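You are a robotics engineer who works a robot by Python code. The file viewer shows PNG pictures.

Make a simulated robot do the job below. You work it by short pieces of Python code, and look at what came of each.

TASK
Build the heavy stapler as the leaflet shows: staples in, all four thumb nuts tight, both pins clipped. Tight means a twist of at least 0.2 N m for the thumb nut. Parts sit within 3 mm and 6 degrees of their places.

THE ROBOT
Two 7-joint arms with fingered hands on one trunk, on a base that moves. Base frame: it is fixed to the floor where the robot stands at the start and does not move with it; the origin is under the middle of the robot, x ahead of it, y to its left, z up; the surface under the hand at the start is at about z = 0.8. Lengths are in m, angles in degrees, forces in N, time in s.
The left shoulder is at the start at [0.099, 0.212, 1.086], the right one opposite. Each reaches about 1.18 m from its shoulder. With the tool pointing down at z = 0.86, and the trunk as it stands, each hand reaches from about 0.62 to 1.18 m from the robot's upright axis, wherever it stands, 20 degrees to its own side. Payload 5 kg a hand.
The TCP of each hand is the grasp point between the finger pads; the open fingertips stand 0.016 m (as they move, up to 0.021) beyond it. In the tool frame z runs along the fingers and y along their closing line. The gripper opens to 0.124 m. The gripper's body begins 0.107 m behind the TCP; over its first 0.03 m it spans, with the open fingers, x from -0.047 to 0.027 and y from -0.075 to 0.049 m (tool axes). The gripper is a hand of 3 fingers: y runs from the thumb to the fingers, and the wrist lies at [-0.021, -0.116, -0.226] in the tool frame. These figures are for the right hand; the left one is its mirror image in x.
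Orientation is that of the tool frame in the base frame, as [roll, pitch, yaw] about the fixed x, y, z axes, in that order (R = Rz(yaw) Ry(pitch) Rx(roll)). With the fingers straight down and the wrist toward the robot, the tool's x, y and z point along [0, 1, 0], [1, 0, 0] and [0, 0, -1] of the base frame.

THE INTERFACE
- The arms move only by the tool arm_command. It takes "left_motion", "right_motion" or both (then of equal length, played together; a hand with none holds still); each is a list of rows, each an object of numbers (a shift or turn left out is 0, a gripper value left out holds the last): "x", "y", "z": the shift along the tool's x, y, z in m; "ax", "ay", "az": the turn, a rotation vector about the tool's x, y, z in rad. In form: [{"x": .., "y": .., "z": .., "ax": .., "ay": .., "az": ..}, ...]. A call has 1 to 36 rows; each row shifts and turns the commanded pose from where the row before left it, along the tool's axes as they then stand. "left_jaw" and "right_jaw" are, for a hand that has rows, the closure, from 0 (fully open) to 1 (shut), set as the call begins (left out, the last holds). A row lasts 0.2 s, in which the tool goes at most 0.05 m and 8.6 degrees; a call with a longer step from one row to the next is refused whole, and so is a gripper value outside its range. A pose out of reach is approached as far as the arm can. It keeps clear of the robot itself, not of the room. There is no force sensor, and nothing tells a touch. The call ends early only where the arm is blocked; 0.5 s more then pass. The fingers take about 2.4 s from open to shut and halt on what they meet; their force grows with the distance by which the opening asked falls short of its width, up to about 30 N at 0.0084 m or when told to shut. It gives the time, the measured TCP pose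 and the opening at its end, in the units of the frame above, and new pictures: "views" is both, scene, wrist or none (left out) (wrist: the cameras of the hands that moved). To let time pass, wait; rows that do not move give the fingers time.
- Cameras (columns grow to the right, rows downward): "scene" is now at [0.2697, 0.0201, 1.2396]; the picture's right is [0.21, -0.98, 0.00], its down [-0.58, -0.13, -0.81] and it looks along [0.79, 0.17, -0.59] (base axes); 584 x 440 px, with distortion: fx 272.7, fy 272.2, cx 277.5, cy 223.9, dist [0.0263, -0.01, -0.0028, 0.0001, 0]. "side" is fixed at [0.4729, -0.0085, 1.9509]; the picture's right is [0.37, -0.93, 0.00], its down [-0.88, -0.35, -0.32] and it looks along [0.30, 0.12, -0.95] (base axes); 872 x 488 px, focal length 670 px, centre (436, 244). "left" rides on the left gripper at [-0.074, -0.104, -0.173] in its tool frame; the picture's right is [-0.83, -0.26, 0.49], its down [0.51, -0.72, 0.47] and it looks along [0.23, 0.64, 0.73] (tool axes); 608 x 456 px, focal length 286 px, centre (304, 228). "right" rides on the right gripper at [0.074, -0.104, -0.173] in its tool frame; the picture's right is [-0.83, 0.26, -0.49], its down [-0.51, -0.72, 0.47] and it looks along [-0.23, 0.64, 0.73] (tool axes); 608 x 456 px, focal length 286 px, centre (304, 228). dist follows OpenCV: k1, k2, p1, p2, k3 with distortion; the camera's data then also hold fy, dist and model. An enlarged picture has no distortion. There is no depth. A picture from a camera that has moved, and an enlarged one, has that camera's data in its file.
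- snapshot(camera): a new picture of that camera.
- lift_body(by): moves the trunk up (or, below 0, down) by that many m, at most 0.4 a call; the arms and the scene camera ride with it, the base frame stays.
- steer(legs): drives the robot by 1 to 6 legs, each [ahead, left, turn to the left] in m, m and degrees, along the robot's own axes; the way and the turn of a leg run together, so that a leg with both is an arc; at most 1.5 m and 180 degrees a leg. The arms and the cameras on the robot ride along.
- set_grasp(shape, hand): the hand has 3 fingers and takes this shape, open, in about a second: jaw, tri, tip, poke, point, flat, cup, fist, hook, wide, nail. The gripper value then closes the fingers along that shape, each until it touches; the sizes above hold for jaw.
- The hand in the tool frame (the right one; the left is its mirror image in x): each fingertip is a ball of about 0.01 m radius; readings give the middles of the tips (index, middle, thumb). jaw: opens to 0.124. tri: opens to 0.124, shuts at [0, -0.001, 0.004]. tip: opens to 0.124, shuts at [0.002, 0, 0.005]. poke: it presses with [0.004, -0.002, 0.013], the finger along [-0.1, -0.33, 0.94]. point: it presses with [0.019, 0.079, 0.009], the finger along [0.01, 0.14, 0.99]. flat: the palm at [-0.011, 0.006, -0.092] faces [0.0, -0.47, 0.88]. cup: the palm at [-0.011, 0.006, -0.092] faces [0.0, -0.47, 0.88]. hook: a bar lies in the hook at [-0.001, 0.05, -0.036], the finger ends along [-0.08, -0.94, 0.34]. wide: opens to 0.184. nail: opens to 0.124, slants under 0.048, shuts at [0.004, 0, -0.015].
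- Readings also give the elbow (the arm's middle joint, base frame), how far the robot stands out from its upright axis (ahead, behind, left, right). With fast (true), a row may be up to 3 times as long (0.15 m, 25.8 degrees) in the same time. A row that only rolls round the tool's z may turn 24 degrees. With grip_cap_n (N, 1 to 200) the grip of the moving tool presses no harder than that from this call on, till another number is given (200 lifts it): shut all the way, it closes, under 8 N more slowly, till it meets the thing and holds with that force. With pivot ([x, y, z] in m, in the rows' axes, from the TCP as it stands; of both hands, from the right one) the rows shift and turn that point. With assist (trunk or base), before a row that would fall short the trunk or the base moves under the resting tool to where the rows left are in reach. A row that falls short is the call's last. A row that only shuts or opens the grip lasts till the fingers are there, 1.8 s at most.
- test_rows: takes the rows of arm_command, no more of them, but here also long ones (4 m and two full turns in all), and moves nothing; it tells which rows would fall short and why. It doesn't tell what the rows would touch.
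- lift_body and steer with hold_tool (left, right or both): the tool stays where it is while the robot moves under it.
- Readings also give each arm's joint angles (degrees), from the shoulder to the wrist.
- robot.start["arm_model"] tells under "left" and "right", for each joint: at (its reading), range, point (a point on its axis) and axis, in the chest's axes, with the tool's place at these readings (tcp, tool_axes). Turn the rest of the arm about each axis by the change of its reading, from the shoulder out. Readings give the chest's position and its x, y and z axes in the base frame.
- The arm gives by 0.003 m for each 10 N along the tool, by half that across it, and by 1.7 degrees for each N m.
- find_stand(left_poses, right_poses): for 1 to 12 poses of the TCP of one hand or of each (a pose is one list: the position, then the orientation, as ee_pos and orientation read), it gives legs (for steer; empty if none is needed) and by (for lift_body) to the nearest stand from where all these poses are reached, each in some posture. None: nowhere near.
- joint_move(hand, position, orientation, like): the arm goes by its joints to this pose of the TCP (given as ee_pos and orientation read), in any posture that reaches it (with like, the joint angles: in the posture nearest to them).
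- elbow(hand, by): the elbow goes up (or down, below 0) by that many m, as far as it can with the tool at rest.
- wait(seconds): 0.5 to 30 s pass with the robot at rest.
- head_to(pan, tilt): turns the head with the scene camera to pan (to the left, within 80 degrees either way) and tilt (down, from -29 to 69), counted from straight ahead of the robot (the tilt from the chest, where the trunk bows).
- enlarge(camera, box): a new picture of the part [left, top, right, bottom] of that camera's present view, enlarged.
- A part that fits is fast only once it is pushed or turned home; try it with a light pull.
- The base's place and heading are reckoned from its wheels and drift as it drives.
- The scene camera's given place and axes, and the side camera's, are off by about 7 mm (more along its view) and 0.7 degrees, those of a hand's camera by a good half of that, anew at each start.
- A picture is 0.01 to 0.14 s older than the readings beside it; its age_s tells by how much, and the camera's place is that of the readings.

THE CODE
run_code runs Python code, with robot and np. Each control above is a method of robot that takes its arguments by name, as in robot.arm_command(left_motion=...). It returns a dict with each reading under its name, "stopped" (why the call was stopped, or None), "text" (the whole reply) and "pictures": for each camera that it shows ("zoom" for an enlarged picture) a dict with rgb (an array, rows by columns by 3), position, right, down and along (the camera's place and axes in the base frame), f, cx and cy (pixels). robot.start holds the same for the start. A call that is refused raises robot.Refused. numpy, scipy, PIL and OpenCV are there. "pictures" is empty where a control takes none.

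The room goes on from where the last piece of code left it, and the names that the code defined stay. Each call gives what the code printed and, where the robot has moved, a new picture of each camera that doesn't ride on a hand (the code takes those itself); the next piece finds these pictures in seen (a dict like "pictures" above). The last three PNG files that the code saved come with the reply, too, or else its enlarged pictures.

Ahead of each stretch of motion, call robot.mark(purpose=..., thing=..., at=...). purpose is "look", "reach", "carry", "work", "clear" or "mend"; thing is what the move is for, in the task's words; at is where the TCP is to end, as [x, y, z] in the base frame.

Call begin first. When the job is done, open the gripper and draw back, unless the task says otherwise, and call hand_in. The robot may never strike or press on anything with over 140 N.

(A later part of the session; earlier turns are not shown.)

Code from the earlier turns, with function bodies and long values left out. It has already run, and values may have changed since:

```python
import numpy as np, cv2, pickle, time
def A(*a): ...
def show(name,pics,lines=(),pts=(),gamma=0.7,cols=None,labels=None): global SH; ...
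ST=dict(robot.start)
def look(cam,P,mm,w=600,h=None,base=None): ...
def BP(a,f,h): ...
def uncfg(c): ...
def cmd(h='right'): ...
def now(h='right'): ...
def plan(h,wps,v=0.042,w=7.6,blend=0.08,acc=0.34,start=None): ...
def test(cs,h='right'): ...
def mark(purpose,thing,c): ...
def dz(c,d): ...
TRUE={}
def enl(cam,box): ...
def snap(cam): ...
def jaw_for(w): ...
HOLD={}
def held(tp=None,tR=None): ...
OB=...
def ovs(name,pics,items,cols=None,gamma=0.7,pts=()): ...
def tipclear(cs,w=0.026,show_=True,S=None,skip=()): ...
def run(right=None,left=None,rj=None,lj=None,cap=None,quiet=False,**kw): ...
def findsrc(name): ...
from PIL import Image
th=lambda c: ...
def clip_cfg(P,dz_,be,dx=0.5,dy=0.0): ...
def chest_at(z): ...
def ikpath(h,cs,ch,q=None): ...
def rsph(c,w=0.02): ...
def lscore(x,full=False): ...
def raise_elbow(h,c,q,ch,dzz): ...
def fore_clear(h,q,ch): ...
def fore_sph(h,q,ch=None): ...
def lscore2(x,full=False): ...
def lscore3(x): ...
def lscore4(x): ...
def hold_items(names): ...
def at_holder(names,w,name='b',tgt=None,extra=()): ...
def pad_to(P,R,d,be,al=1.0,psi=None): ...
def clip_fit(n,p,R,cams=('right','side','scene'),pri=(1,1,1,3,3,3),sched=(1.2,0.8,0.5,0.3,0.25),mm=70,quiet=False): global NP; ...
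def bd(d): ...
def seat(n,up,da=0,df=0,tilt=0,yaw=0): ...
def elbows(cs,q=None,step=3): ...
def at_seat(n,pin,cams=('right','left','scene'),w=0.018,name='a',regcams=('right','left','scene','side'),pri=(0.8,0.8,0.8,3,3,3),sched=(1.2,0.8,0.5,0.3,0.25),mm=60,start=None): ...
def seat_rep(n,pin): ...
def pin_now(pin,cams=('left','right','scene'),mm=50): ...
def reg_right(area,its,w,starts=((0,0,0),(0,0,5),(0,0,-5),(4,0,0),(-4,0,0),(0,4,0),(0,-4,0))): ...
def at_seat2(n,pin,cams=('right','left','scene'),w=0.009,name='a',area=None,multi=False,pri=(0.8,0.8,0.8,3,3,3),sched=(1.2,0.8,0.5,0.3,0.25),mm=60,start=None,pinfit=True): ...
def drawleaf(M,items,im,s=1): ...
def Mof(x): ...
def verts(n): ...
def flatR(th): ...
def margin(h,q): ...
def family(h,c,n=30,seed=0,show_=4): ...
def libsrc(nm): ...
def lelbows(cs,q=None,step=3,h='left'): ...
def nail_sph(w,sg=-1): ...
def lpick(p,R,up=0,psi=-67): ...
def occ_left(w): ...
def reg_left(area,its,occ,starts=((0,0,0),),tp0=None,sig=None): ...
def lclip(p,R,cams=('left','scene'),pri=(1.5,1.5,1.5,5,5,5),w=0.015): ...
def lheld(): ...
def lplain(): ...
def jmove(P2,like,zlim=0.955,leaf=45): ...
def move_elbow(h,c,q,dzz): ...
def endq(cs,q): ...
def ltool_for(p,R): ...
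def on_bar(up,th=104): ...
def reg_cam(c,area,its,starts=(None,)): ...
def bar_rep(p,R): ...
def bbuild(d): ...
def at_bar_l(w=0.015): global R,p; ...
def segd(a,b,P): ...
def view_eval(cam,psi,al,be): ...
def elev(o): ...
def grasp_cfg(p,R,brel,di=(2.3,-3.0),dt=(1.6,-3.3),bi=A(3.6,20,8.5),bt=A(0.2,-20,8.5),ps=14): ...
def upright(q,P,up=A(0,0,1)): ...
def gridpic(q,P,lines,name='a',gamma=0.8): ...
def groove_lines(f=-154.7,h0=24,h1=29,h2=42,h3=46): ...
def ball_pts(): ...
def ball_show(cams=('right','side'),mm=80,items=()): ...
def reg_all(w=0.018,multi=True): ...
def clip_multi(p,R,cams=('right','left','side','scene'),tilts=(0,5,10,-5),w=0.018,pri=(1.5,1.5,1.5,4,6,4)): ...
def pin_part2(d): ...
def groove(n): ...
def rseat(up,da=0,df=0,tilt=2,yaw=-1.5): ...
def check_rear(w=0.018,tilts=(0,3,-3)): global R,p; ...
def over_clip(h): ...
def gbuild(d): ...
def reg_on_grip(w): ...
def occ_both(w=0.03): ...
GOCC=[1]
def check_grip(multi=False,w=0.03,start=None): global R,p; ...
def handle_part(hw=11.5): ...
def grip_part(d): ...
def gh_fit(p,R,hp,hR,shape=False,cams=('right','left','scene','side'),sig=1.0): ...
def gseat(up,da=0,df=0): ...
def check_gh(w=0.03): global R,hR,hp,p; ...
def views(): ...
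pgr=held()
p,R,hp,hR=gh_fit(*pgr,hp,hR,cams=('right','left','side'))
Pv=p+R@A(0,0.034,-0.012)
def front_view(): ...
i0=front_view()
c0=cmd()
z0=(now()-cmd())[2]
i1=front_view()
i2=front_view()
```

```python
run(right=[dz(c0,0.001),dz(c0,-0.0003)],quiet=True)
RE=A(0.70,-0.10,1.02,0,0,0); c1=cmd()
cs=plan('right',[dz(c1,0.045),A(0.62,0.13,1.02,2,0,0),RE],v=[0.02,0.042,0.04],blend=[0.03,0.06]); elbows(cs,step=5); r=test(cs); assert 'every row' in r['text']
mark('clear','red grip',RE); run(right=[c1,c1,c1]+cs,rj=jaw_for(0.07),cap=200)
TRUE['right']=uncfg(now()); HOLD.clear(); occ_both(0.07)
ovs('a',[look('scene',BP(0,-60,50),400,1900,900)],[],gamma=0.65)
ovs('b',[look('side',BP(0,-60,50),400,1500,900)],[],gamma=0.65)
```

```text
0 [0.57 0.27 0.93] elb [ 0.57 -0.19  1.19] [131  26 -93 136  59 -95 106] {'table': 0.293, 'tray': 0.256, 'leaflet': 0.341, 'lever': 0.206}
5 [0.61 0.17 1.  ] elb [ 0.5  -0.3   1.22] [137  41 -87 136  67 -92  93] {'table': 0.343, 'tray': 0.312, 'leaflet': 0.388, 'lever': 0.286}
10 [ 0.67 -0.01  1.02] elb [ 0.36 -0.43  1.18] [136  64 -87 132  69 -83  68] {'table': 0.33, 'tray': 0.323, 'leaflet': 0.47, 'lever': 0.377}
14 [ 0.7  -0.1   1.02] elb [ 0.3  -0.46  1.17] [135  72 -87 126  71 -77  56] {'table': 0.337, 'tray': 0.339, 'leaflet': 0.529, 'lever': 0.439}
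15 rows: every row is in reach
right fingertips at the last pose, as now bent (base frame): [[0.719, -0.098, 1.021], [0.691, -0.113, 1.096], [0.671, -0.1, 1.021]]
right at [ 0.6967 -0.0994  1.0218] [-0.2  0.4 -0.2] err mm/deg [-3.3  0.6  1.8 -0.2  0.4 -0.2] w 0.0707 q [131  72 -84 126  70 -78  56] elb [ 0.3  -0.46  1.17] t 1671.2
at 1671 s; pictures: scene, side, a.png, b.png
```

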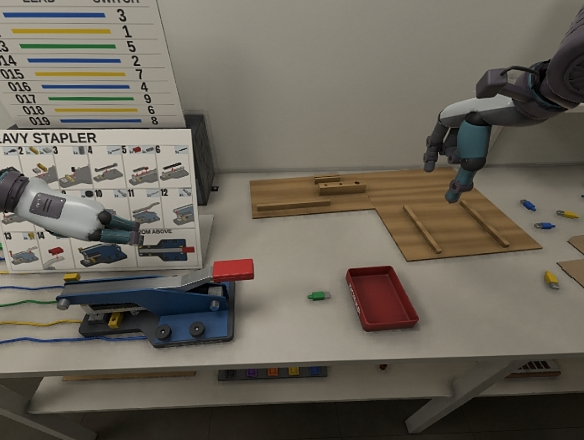

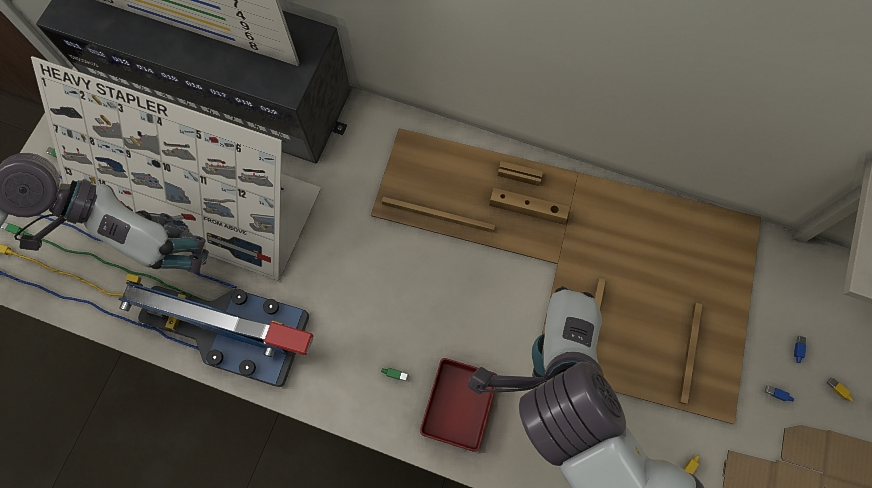

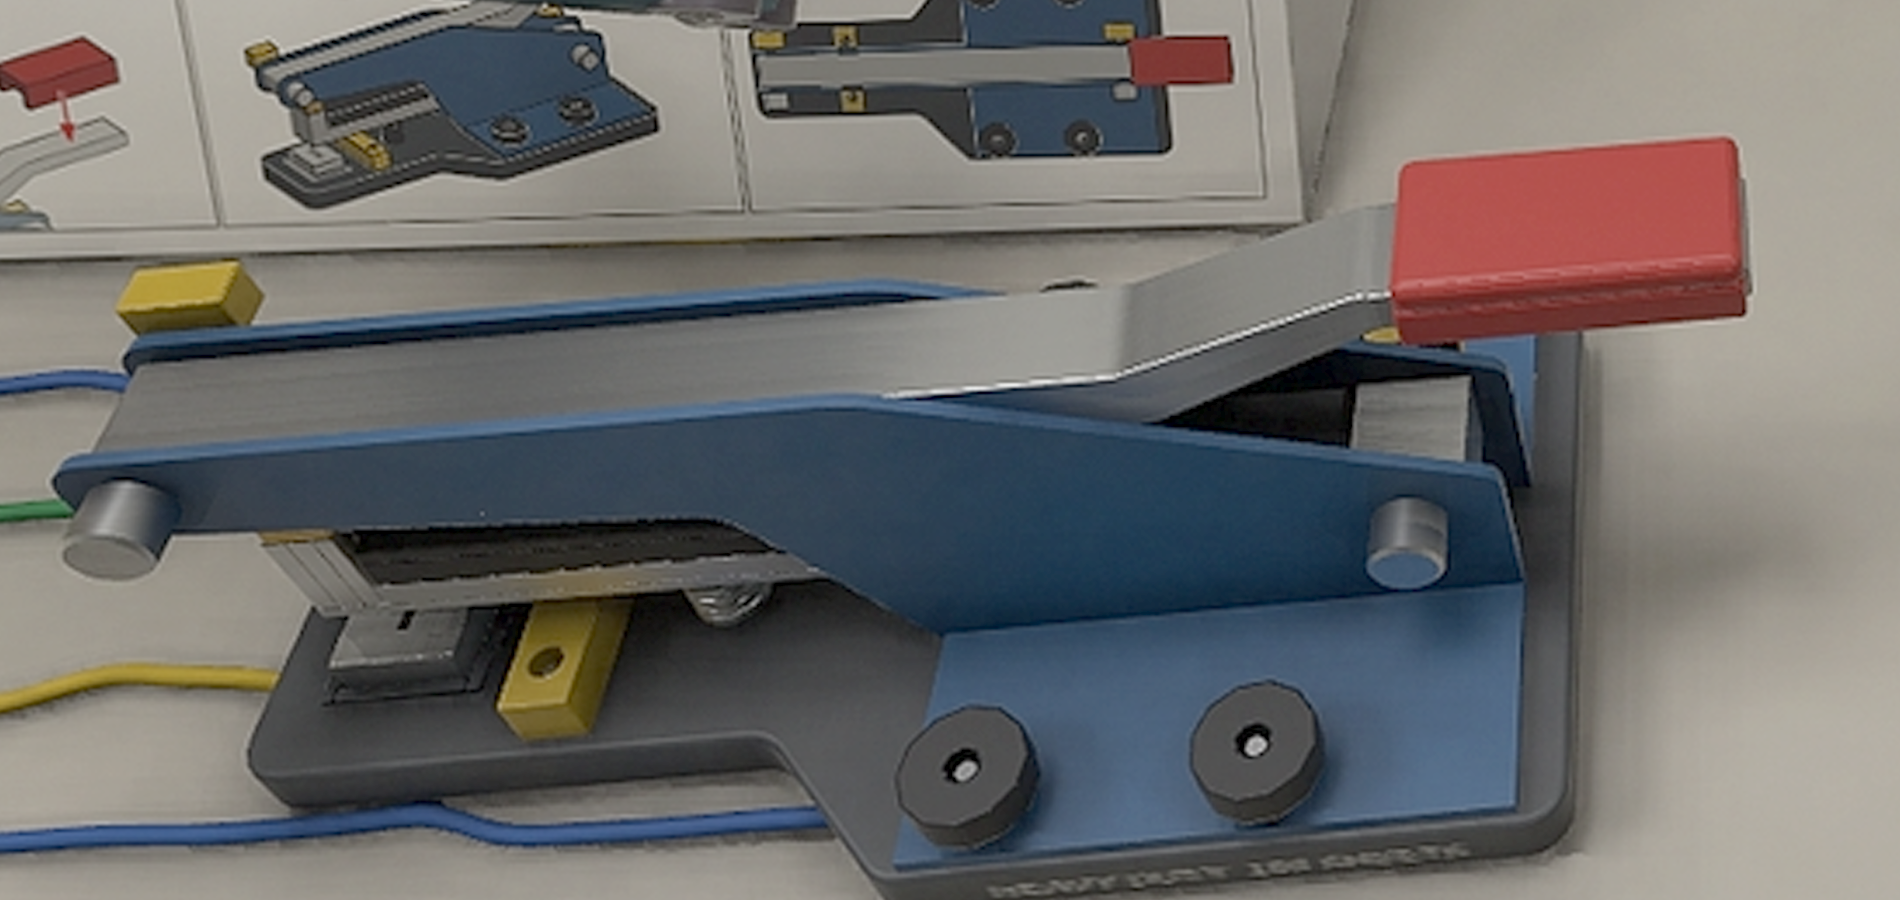

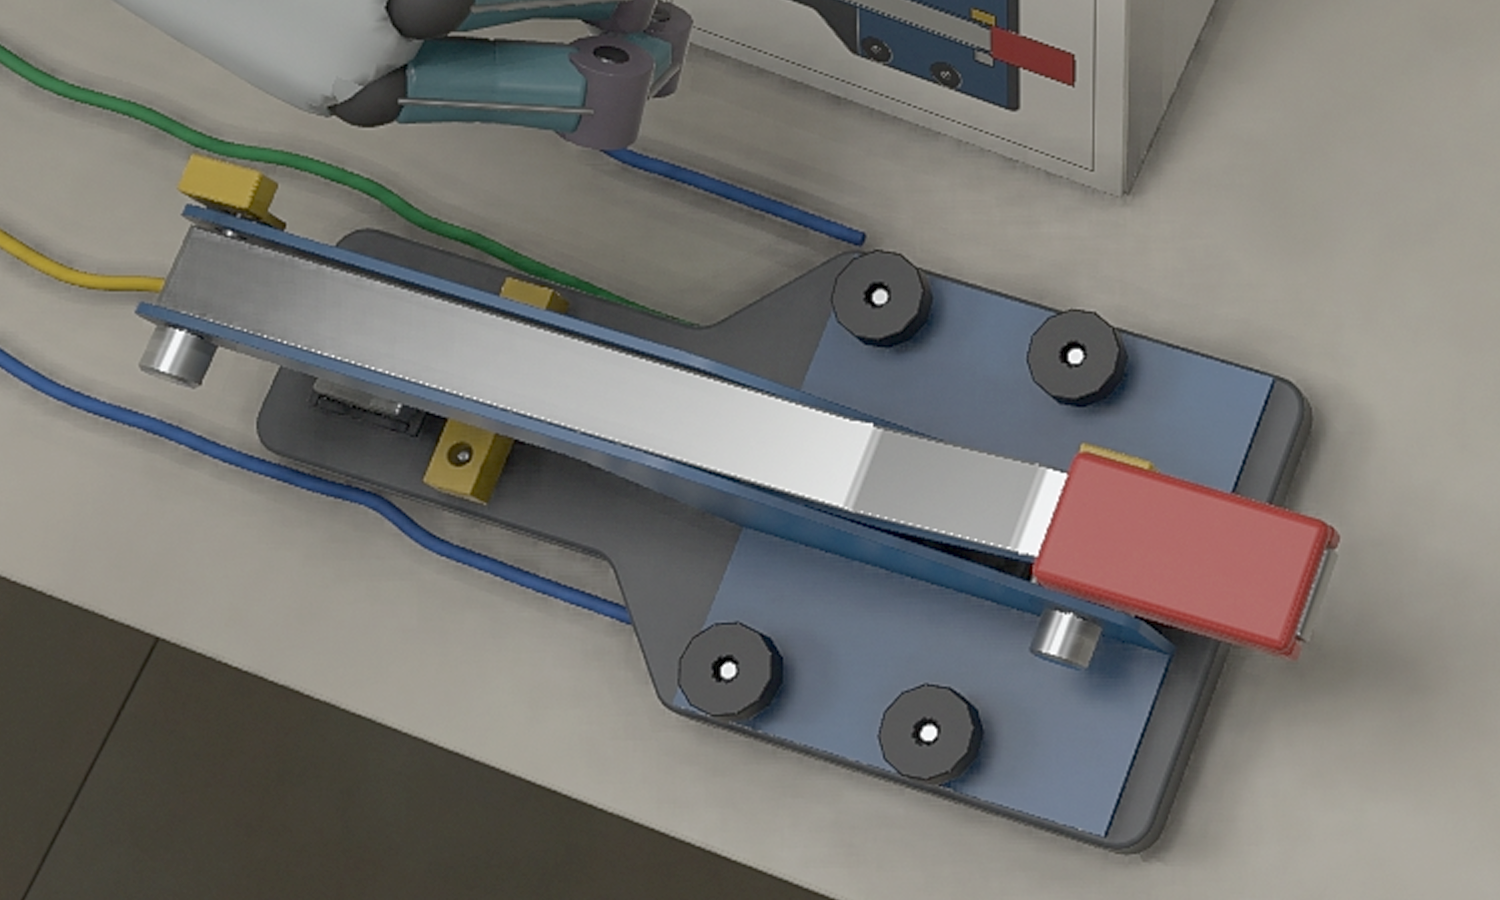

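```python
for n in ['lelbows','tipclear','nail_sph','two_clear','look','run','plan','test','mark','jaw_for']:
    try:
        print(findsrc(n))
    except Exception as e:
        print(n,'ERR',e)
print(cmd('left'), now('left'))
print(cmd('right'), now('right'))
```

```text
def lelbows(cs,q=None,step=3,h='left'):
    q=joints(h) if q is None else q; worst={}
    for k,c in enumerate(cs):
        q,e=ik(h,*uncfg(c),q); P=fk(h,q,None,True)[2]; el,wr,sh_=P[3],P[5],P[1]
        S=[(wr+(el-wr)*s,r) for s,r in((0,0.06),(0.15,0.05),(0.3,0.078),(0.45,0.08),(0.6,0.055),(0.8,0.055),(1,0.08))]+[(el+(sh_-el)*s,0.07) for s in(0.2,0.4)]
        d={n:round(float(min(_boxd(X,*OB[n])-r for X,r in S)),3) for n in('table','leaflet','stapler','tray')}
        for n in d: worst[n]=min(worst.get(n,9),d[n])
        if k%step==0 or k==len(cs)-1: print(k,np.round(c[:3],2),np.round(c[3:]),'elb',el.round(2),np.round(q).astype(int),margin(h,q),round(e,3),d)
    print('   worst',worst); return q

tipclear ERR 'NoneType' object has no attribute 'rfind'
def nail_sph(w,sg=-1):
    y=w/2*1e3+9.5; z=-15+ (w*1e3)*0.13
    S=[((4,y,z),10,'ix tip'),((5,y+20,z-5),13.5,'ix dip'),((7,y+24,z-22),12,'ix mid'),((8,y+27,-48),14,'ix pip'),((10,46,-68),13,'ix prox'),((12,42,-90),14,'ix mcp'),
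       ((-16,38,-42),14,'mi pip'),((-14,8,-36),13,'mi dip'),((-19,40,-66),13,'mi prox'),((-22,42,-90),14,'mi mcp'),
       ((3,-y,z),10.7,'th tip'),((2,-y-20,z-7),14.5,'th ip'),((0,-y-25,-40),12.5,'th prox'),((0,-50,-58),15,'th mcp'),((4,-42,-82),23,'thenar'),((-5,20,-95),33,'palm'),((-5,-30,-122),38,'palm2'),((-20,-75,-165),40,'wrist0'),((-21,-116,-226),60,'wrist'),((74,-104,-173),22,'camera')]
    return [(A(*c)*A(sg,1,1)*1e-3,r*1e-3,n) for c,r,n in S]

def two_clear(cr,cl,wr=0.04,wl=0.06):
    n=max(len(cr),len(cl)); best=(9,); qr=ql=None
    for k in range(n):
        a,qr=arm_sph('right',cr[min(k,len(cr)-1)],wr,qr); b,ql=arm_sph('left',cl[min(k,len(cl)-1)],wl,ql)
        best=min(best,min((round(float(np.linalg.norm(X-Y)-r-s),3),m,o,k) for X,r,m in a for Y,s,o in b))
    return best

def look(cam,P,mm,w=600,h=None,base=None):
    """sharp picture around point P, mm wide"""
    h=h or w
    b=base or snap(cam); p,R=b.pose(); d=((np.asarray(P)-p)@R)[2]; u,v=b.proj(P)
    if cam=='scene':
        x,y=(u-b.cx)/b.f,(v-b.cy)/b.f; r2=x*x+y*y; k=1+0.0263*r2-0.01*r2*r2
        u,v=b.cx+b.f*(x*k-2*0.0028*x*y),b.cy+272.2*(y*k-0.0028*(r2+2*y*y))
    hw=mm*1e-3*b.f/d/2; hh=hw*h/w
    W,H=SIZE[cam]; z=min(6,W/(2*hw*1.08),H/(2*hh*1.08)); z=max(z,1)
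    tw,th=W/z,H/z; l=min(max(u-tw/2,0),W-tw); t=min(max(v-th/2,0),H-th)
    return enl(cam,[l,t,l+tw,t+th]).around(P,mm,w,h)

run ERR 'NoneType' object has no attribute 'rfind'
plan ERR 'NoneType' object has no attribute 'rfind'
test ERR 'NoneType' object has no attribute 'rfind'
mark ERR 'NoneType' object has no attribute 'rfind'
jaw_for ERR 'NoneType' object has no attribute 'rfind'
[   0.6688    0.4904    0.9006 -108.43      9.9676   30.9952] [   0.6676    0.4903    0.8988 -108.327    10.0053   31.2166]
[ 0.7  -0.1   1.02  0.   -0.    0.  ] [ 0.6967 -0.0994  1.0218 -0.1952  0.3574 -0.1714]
at 1671 s; pictures: none, as the robot has not moved
```

```python
import inspect
for n in ['tipclear','run','plan','test','mark','jaw_for','ovs','snap','BP']:
    try:
        print(libsrc('def %s('%n))
    except Exception as e:
        print(n,'ERR',e)
print(OB)
```

```text
('mylib15.py', "def tipclear(cs,w=0.026,show_=True,S=None,skip=()):\n    best={}\n    for k,c in enumerate(cs):\n        p,R=uncfg(c)\n        for t,r,n in (S or tip_spheres(w)):\n            P=p+R@t; D={'plates':plate_d(P),'leaflet':_boxd(P,*OB['leaflet']),'flange':_boxd(P,BP(0,-112,-6),BR,A(0.068,0.07,0.0095))}\n            for m,o in EXTRA.items():\n                if m not in skip: D[m]=_boxd(P,*o)\n            for m,d in D.items():\n                if d-r<best.get(m,(9e3,))[0]*1e-3: best[m]=(round(float(d-r)*1e3,1),n,k)\n    if show_: print('   tipclear',best)\n    return best\nSTUD={'NR':(-53.85,-122.9),'NF':(-53.85,-64.9),'FR':(54.15,-122.9),'FF':(54.15,-64.9)}\n")
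('mylib19.py', "def run(right=None,left=None,rj=None,lj=None,cap=None,quiet=False,**kw):\n    pl={h:list(c) for h,c in (('right',right),('left',left)) if c is not None}\n    n=max(len(c) for c in pl.values())\n    for h in pl:\n        d,a=mismatch(h)\n        if d>12 or a>3.5: raise RuntimeError('pose bookkeeping off by %.1f mm %.1f deg'%(d,a))\n    for h in pl: pl[h]+= [pl[h][-1]]*(n-len(pl[h])); ADJ[h]=np.zeros(6)\n    nch=(n+35)//36; per=int(np.ceil(n/nch))\n    for k in range(0,n,per):\n        a=dict(kw); ends={}\n        for h,c in pl.items(): a[h+'_motion'],ends[h]=rows_of(h,c[k:k+per])\n        if k==0:\n            if rj is not None: a['right_jaw']=float(rj)\n            if lj is not None: a['left_jaw']=float(lj)\n            if cap is not None: a['grip_cap_n']=cap\n        r=upd(robot.arm_command(**a)); LOG.append(r['text'])\n        for h in pl:\n            p0,R0=CMD[h]; p1,R1=ends[h]; pi,Ri=INT[h]; INT[h]=(pi+Ri@R0.T@(p1-p0),ortho(Ri@R0.T@R1))\n            CMD[h]=ends[h]; PSI[h]=pl[h][k:k+per][-1][3]\n        off=any(mismatch(h)[0]>12 or mismatch(h)[1]>3.5 for h in pl)\n        if r.get('stopped') or 'short' in r['text'] or off:\n            print(r['text'][-400:])\n            for h in pl: rep(h); resync(h); INT[h]=CMD[h]\n            SAMP.clear(); raise RuntimeError('stopped or short')\n    if not quiet:\n        for h in pl: rep(h)\n    return r\n")
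('mylib6.py', 'def plan(h,wps,v=0.042,w=7.6,blend=0.08,acc=0.34,start=None):\n    D,tag=densify([cmd(h) if start is None else start]+list(wps),blend)\n    vs=np.array(v if isinstance(v,(list,tuple)) else [v]*len(wps))[tag[1:]]\n    Rs=Rot.from_matrix(np.array([RT(*d[3:]) for d in D])); da=np.degrees((Rs[:-1].inv()*Rs[1:]).magnitude()); dp=np.linalg.norm(np.diff(D[:,:3],axis=0),axis=1)\n    ds=np.maximum(np.maximum(dp/0.042,da/7.6),1e-7); lim=np.minimum(1.05,ds/np.maximum(np.maximum(dp/vs,da/w),1e-7/1.05))\n    u=np.r_[0,np.minimum(lim[:-1],lim[1:]),0]\n    for i in range(1,len(u)): u[i]=min(u[i],np.sqrt(u[i-1]**2+2*acc*ds[i-1]))\n    for i in range(len(u)-2,-1,-1): u[i]=min(u[i],np.sqrt(u[i+1]**2+2*acc*ds[i]))\n    t=np.r_[0,np.cumsum(2*ds/(u[:-1]+u[1:]+1e-9))]; n=max(1,int(np.ceil(t[-1]-0.05)))\n    tt=np.linspace(0,t[-1],n+1)[1:]\n    return [np.array([np.interp(x,t,D[:,k]) for k in range(6)]) for x in tt]')
('mylib6.py', "def test(cs,h='right'):\n    rows,_=rows_of(h,cs if len(cs)<=36 else [cs[int(i)] for i in np.linspace(0,len(cs)-1,36)]); r=robot.test_rows(**{h+'_motion':rows}); print(len(cs),'rows:',r['text'][:500]); return r")
('mylib6.py', 'def mark(purpose,thing,c): robot.mark(purpose=purpose,thing=thing,at=[round(float(v),4) for v in toRaw(np.asarray(c[:3],float),np.eye(3))[0]])')
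('mylib8.py', 'def jaw_for(w): return float(np.clip(1-w/0.1215,0,1))\n')
('mylib14.py', 'def ovs(name,pics,items,cols=None,gamma=0.7,pts=()):\n    """overlay with parts hiding each other"""\n    show(name,pics,cols=cols,gamma=gamma,pts=pts); im=np.array(Image.open(name+\'.png\')); CC=[(0,255,0),(255,0,255),(0,255,255),(255,128,0)]\n    for pic,x,y,w,h in SH[name]:\n        eye=getattr(pic,\'src\',pic).pose()[0]\n        for j,(part,p,R) in enumerate(items):\n            if not part.L: continue\n            pp_,RR=pic.pose(); mmpx=max(((p-pp_)@RR)[2],0.05)/pic.f*1e3; P,_=wpts(part,p,R,pic,max(4*mmpx,0.15))\n            if len(P)==0: continue\n            X=P*1e-3@R.T+p; v=np.ones(len(X),bool)\n            for pt2,p2,R2 in items:\n                if pt2 is not part or p2 is not p: v&=vis_mask(pt2,(X-p2)@R2*1e3,(eye-p2)@R2*1e3)\n            uv=pic.proj(X[v])-0.5; k=(uv[:,0]>0)&(uv[:,0]<pic.rgb.shape[1]-1)&(uv[:,1]>0)&(uv[:,1]<pic.rgb.shape[0]-1)\n            for u,v in uv[k]: cv2.circle(im,(int(round((u+x)*8)),int(round((v+y)*8))),5,CC[min(j,1) if j<2 else 2],-1,cv2.LINE_AA,3)\n    Image.fromarray(im).save(name+\'.png\')')
('mylib8.py', "def snap(cam):\n    r=robot.snapshot(camera=cam); p=Pic(r['pictures'][cam],cam); p.adj=ADJ[cam].copy(); return p")
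None
{'leaflet': (array([0.7416, 0.5774, 0.9274]), array([[ 0.0338, -0.4969,  0.8672],
       [-0.9994, -0.0168,  0.0293],
       [ 0.    , -0.8677, -0.4972]]), array([0.212, 0.152, 0.004])), 'wall': (array([1.1895, 0.05  , 1.2   ]), array([[ 0.9994, -0.0349,  0.    ],
       [ 0.0349,  0.9994,  0.    ],
       [ 0.    ,  0.    ,  1.    ]]), array([0.1, 2. , 1. ])), 'switch': (array([0.997, 0.63 , 0.897]), array([[ 0.9994, -0.0349,  0.    ],
       [ 0.0349,  0.9994,  0.    ],
       [ 0.    ,  0.    ,  1.    ]]), array([0.097, 0.231, 0.1  ])), 'table': (array([0.965 , 0.2   , 0.6946]), array([[ 0.9994, -0.0349,  0.    ],
       [ 0.0349,  0.9994,  0.    ],
       [ 0.    ,  0.    ,  1.    ]]), array([0.5, 2. , 0.1])), 'tray': (array([ 0.591, -0.015,  0.816]), array([[ 0.9962, -0.0872,  0.    ],
       [ 0.0872,  0.9962,  0.    ],
       [ 0.    ,  0.    ,  1.    ]]), array([0.066, 0.053, 0.02 ])), 'magazine': (array([0.5604, 0.4191, 0.8568]), array([[ 0.9962, -0.0867,  0.    ],
       [ 0.0867,  0.9962,  0.    ],
       [ 0.    ,  0.    ,  1.    ]]), array([0.0115, 0.12  , 0.023 ])), 'frameFseat': (array([0.573 , 0.4262, 0.8558]), array([[ 0.9962, -0.0867,  0.    ],
       [ 0.0867,  0.9962,  0.    ],
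       [ 0.    ,  0.    ,  1.    ]]), array([0.003, 0.136, 0.045])), 'lever': (array([0.5578, 0.395 , 0.8979]), array([[ 0.9983, -0.0575, -0.0007],
       [ 0.0575,  0.9983, -0.0005],
       [ 0.0007,  0.0004,  1.    ]]), array([0.012, 0.162, 0.019])), 'riserF': (array([ 0.7957, -0.1787,  0.8055]), array([[ 0.9938, -0.1115,  0.    ],
       [ 0.1115,  0.9938,  0.    ],
       [ 0.    ,  0.    ,  1.    ]]), array([0.0875, 0.0059, 0.0057])), 'riserR': (array([ 0.8148, -0.3484,  0.8055]), array([[ 0.9938, -0.1115,  0.    ],
       [ 0.1115,  0.9938,  0.    ],
       [ 0.    ,  0.    ,  1.    ]]), array([0.0875, 0.0059, 0.0057])), 'frameNseat': (array([0.5457, 0.4238, 0.8558]), array([[ 0.9962, -0.0867,  0.    ],
       [ 0.0867,  0.9962,  0.    ],
       [ 0.    ,  0.    ,  1.    ]]), array([0.003, 0.136, 0.045])), 'stapler': (array([0.5607, 0.4101, 0.8588]), array([[ 0.9962, -0.0867,  0.    ],
       [ 0.0867,  0.9962,  0.    ],
       [ 0.    ,  0.    ,  1.    ]]), array([0.03 , 0.175, 0.06 ])), 'clipF': (array([0.5703, 0.5494, 0.8988]), array([[ 0.9962, -0.0867,  0.    ],
       [ 0.0867,  0.9962,  0.    ],
       [ 0.    ,  0.    ,  1.    ]]), array([0.006, 0.011, 0.008]))}
at 1671 s; pictures: none, as the robot has not moved
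```

```python
ST_C=np.array([0.5607,0.4101,0.8588])
p1=look('scene',ST_C,480,900,600)
p2=look('side',ST_C,480,900,600)
p3=snap('left')
show('final_a',[p1,p2,p3],cols=2,gamma=0.7)
c0=cmd('left')
w1=c0.copy(); w1[2]+=0.07; w1[0]-=0.005
w2=np.array([0.60,0.66,1.02,-80,3,15.])
cs=plan('left',[w1,w2],v=[0.03,0.04],blend=0.05)
lelbows(cs,step=2)
tipclear(cs,0,S=nail_sph(0.032))
tipclear(cs,0,S=nail_sph(0.07))
test(cs,'left')
```

```text
0 [0.67 0.49 0.91] [-108.   10.   31.] elb [0.24 0.88 1.12] [ 112   81  -83  114  134  -52 -101] 30 0.0 {'table': 0.224, 'leaflet': 0.116, 'stapler': 0.131, 'tray': 0.609}
2 [0.66 0.49 0.95] [-108.   10.   31.] elb [0.23 0.88 1.12] [115  81 -81 115 134 -55 -97] 29 0.0 {'table': 0.255, 'leaflet': 0.143, 'stapler': 0.173, 'tray': 0.63}
4 [0.64 0.54 0.99] [-100.    8.   26.] elb [0.19 0.88 1.14] [119  86 -79 116 130 -60 -86] 28 0.0 {'table': 0.287, 'leaflet': 0.19, 'stapler': 0.224, 'tray': 0.682}
6 [0.62 0.61 1.01] [-88.   5.  20.] elb [0.15 0.89 1.14] [121  91 -78 115 126 -65 -75] 29 0.0 {'table': 0.313, 'leaflet': 0.232, 'stapler': 0.273, 'tray': 0.74}
8 [0.6  0.65 1.02] [-81.   3.  16.] elb [0.12 0.89 1.14] [122  94 -76 114 124 -70 -68] 30 0.0 {'table': 0.328, 'leaflet': 0.256, 'stapler': 0.302, 'tray': 0.762}
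9 [0.6  0.66 1.02] [-80.   3.  15.] elb [0.12 0.89 1.14] [122  94 -76 113 124 -70 -67] 31 0.0 {'table': 0.33, 'leaflet': 0.259, 'stapler': 0.306, 'tray': 0.763}
   worst {'table': 0.224, 'leaflet': 0.116, 'stapler': 0.131, 'tray': 0.609}
   tipclear {'plates': (58.9, 'ix pip', 0), 'leaflet': (34.9, 'th ip', 0), 'flange': (101.4, 'ix dip', 0), 'pinholder': (479.7, 'ix dip', 0), 'clips': (523.4, 'ix dip', 0), 'wall': (384.6, 'th ip', 0), 'pin1': (71.4, 'thenar', 0), 'nutB': (171.4, 'ix dip', 0), 'nutC': (150.3, 'ix dip', 0), 'nutA': (121.7, 'ix dip', 0), 'nutD': (91.2, 'ix dip', 0), 'lever': (63.3, 'ix pip', 0), 'handle': (101.3, 'ix pip', 0), 'pin2': (148.7, 'ix dip', 0), 'pin2h': (164.7, 'ix dip', 0), 'bar': (312.7, 'ix dip', 0), 'table': (103.8, 'th ip', 0), 'board1': (276.6, 'ix dip', 0)}
   tipclear {'plates': (54.3, 'ix mid', 0), 'leaflet': (23.7, 'th ip', 0), 'flange': (97.5, 'ix dip', 0), 'pinholder': (467.1, 'ix dip', 0), 'clips': (512.4, 'ix dip', 0), 'wall': (376.0, 'th ip', 0), 'pin1': (71.4, 'thenar', 0), 'nutB': (158.4, 'ix dip', 0), 'nutC': (142.7, 'ix dip', 0), 'nutA': (108.2, 'ix dip', 0), 'nutD': (84.9, 'ix dip', 0), 'lever': (58.5, 'ix mid', 0), 'handle': (84.0, 'ix mid', 0), 'pin2': (131.3, 'ix dip', 0), 'pin2h': (148.0, 'ix dip', 0), 'bar': (303.4, 'ix dip', 0), 'table': (96.3, 'th ip', 0), 'board1': (267.8, 'ix dip', 0)}
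10 rows: every row is in reach
left fingertips at the last pose, as now bent (base frame): [[0.588, 0.633, 1.036], [0.587, 0.667, 1.081], [0.579, 0.686, 1.036]]
at 1671 s; pictures: scene, side, final_a.png
```

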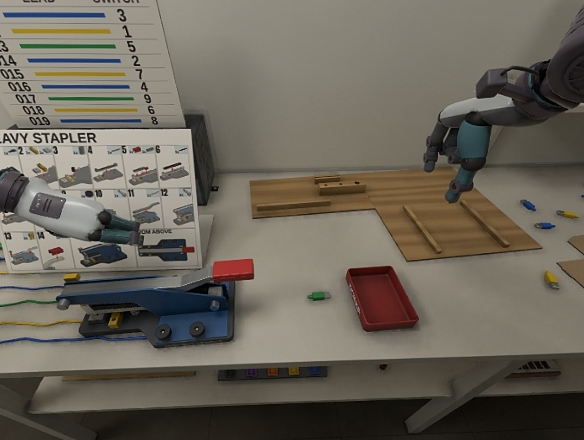

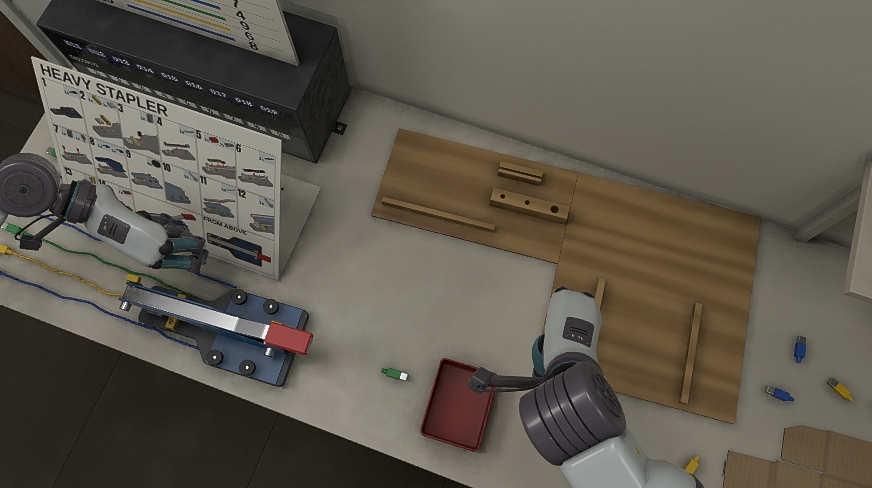

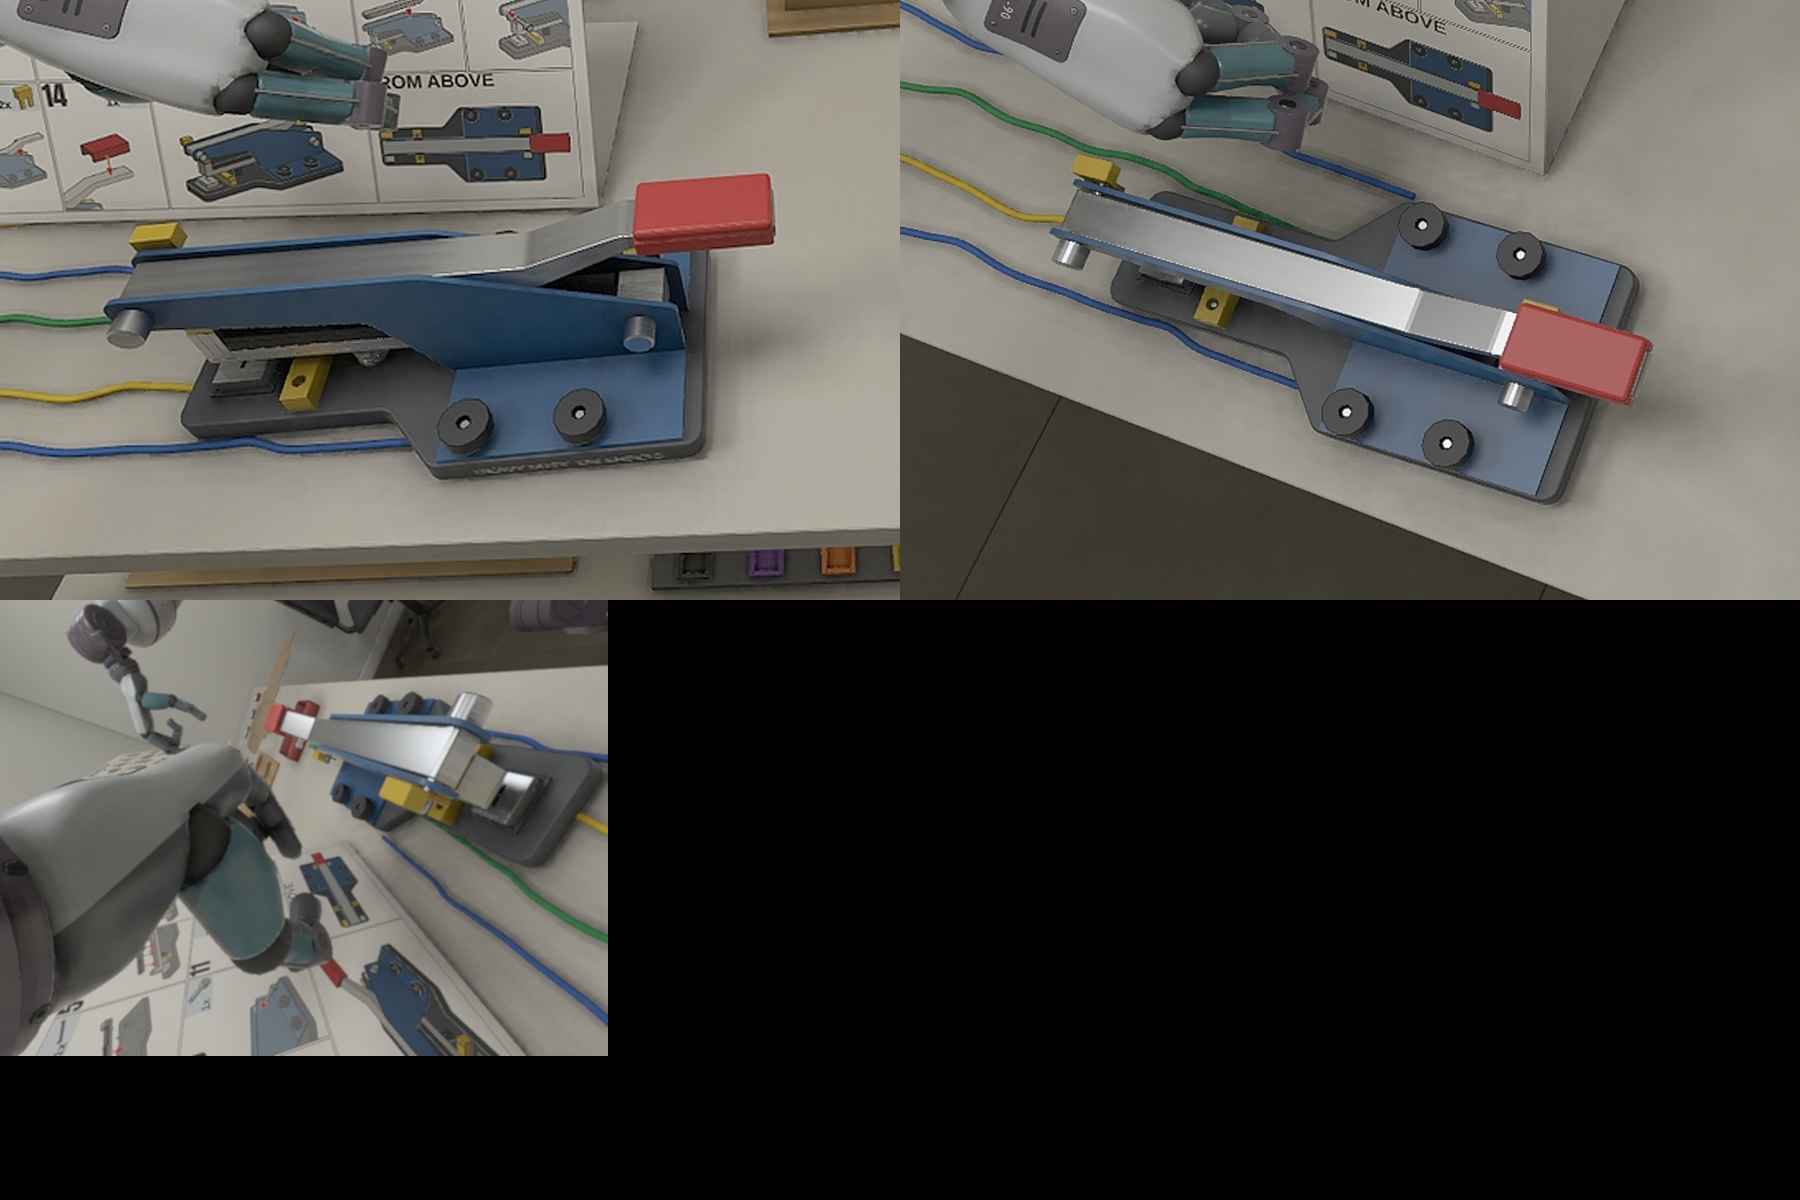

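```python
a=enl('left',[350,150,470,240])
b=enl('left',[280,120,390,202])
c=enl('left',[420,80,560,260-75])
d=enl('left',[430,130,570,235])
show('final_b',[a,b,c,d],cols=2,gamma=0.6)
```

```text
at 1671 s; pictures: final_b.png
```

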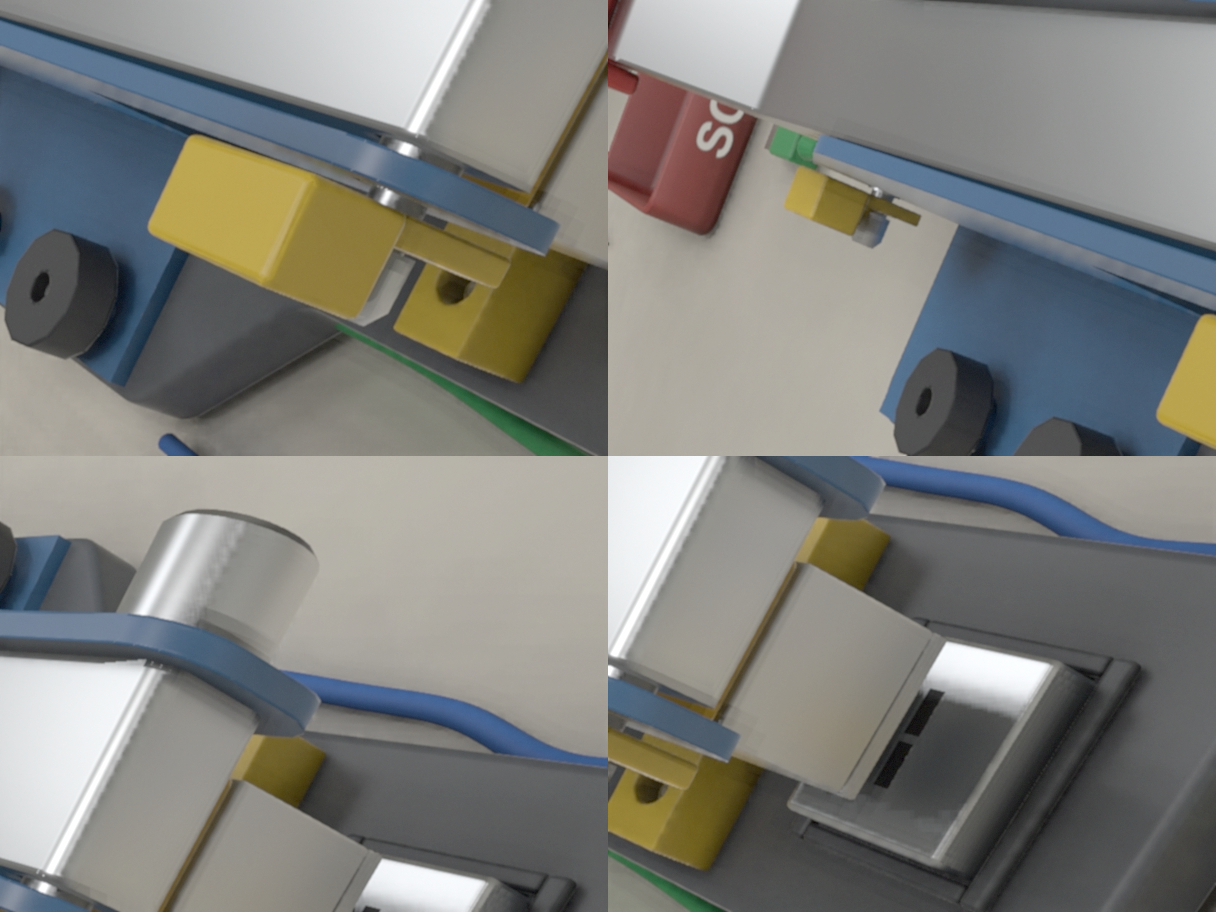

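```python
mark('clear','heavy stapler',cs[-1])
r=run(left=cs,lj=jaw_for(0.07))
p1=look('scene',ST_C,480,900,600)
p2=look('side',ST_C,480,900,600)
p3=snap('left')
p4=snap('right')
show('final_c',[p1,p2,p3,p4],cols=2,gamma=0.7)
```

```text
left at [0.5949 0.6607 1.0164] [-79.9   3.2  15.4] err mm/deg [-5.1  0.7 -3.6  0.1  0.2  0.4] w 0.0716 q [119  95 -72 114 125 -70 -67] elb [0.11 0.89 1.14] t 1673.6
at 1674 s; pictures: scene, side, final_c.png
```

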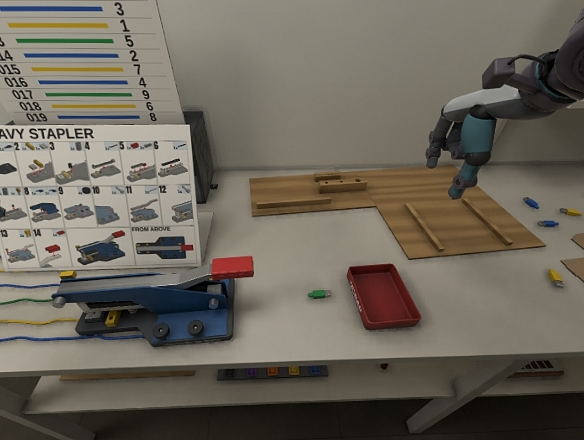

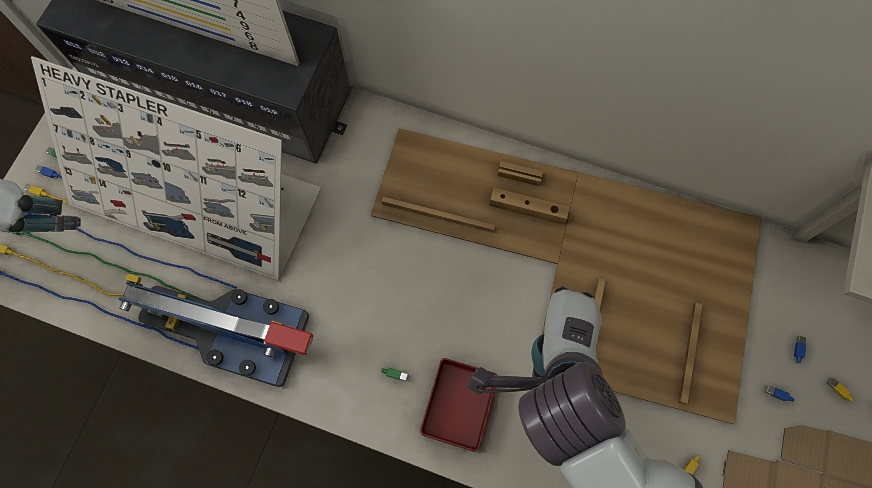

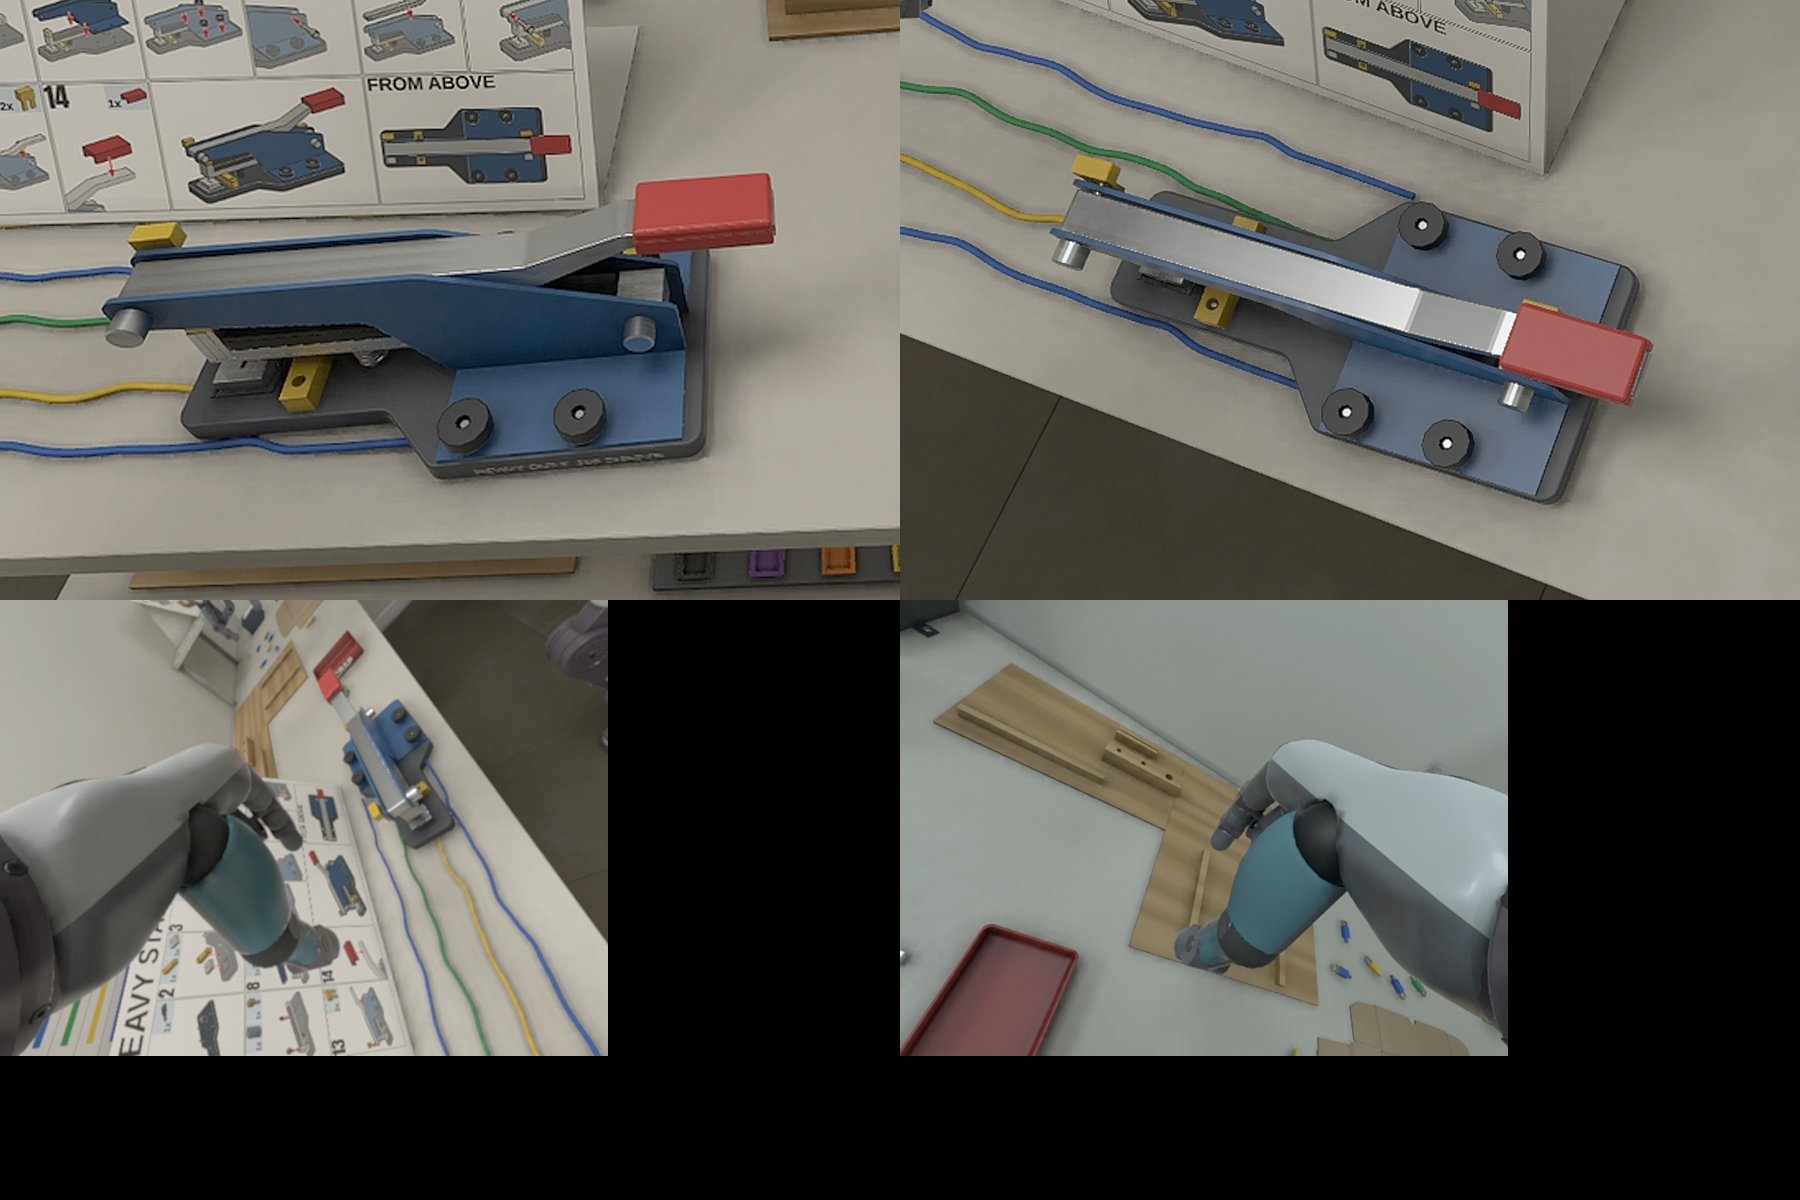

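```python
s0=robot.start['pictures']['side']['rgb']; s1=robot.snapshot(camera='side')['pictures']['side']['rgb']
from PIL import Image
im=np.vstack([np.hstack([s0,s1]),np.hstack([((s0.astype(float)+s1)/2).astype(np.uint8),np.clip(np.abs(s0.astype(int)-s1.astype(int))*3,0,255).astype(np.uint8)])])
Image.fromarray(im).save('final_d.png')
```

```text
at 1674 s; pictures: final_d.png
```

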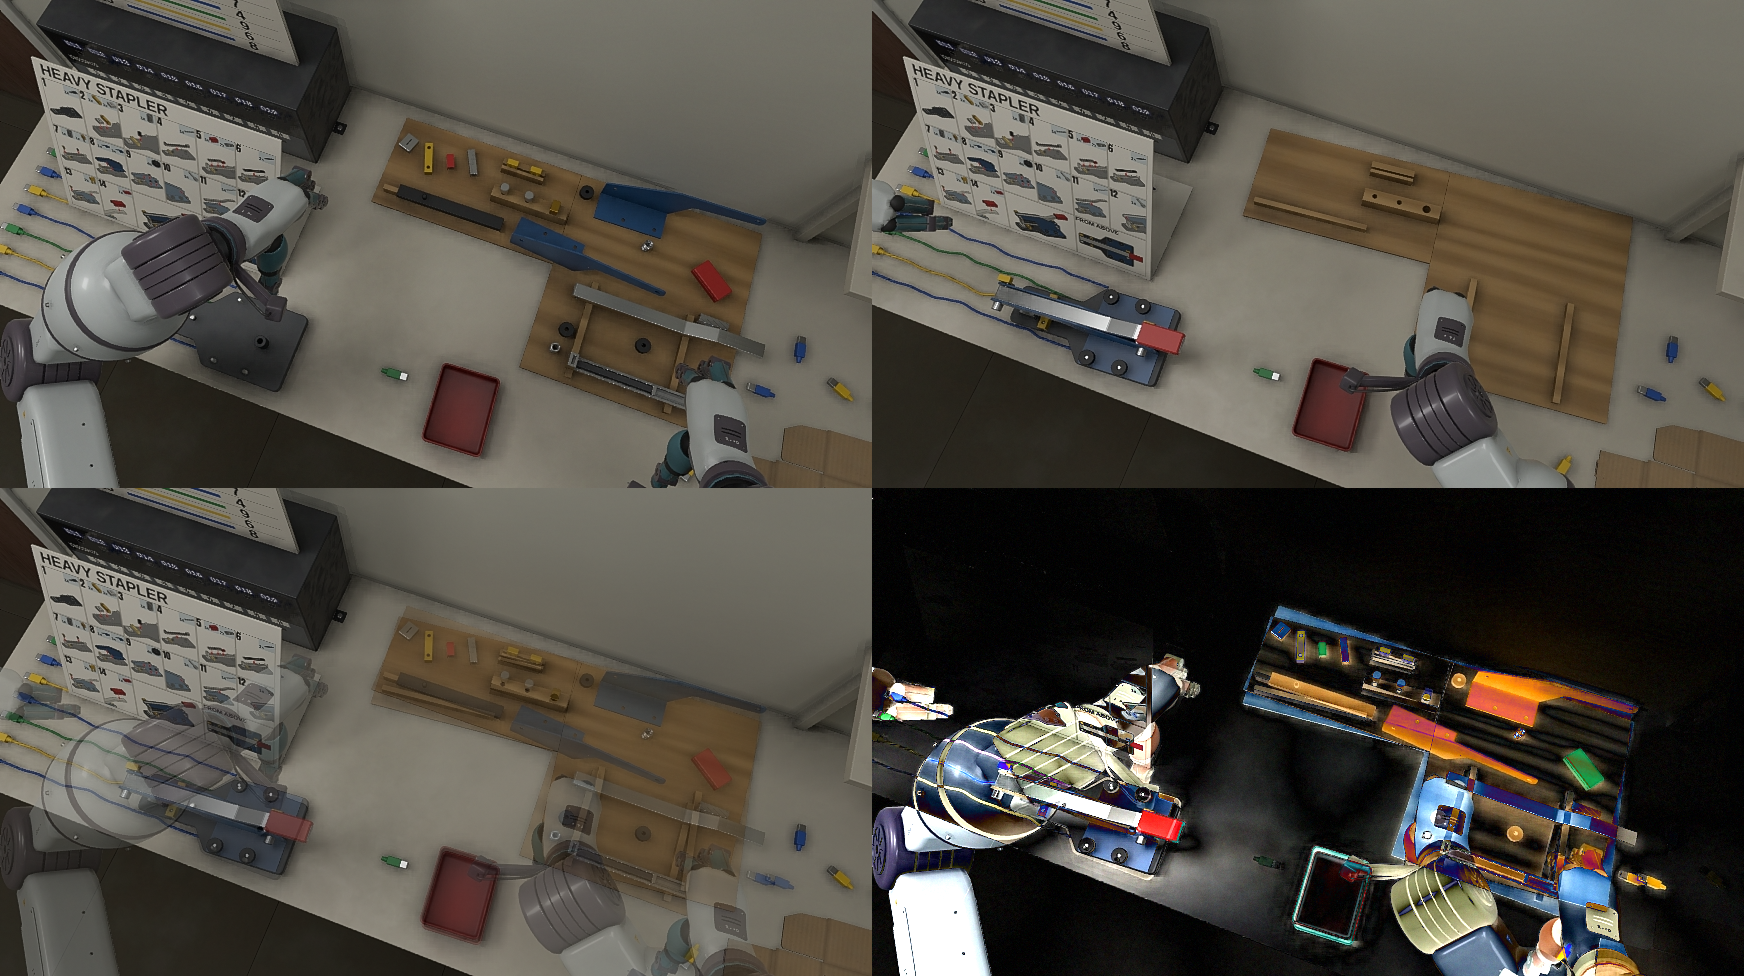

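Request:
hand_in()

```text
Handed in.
```

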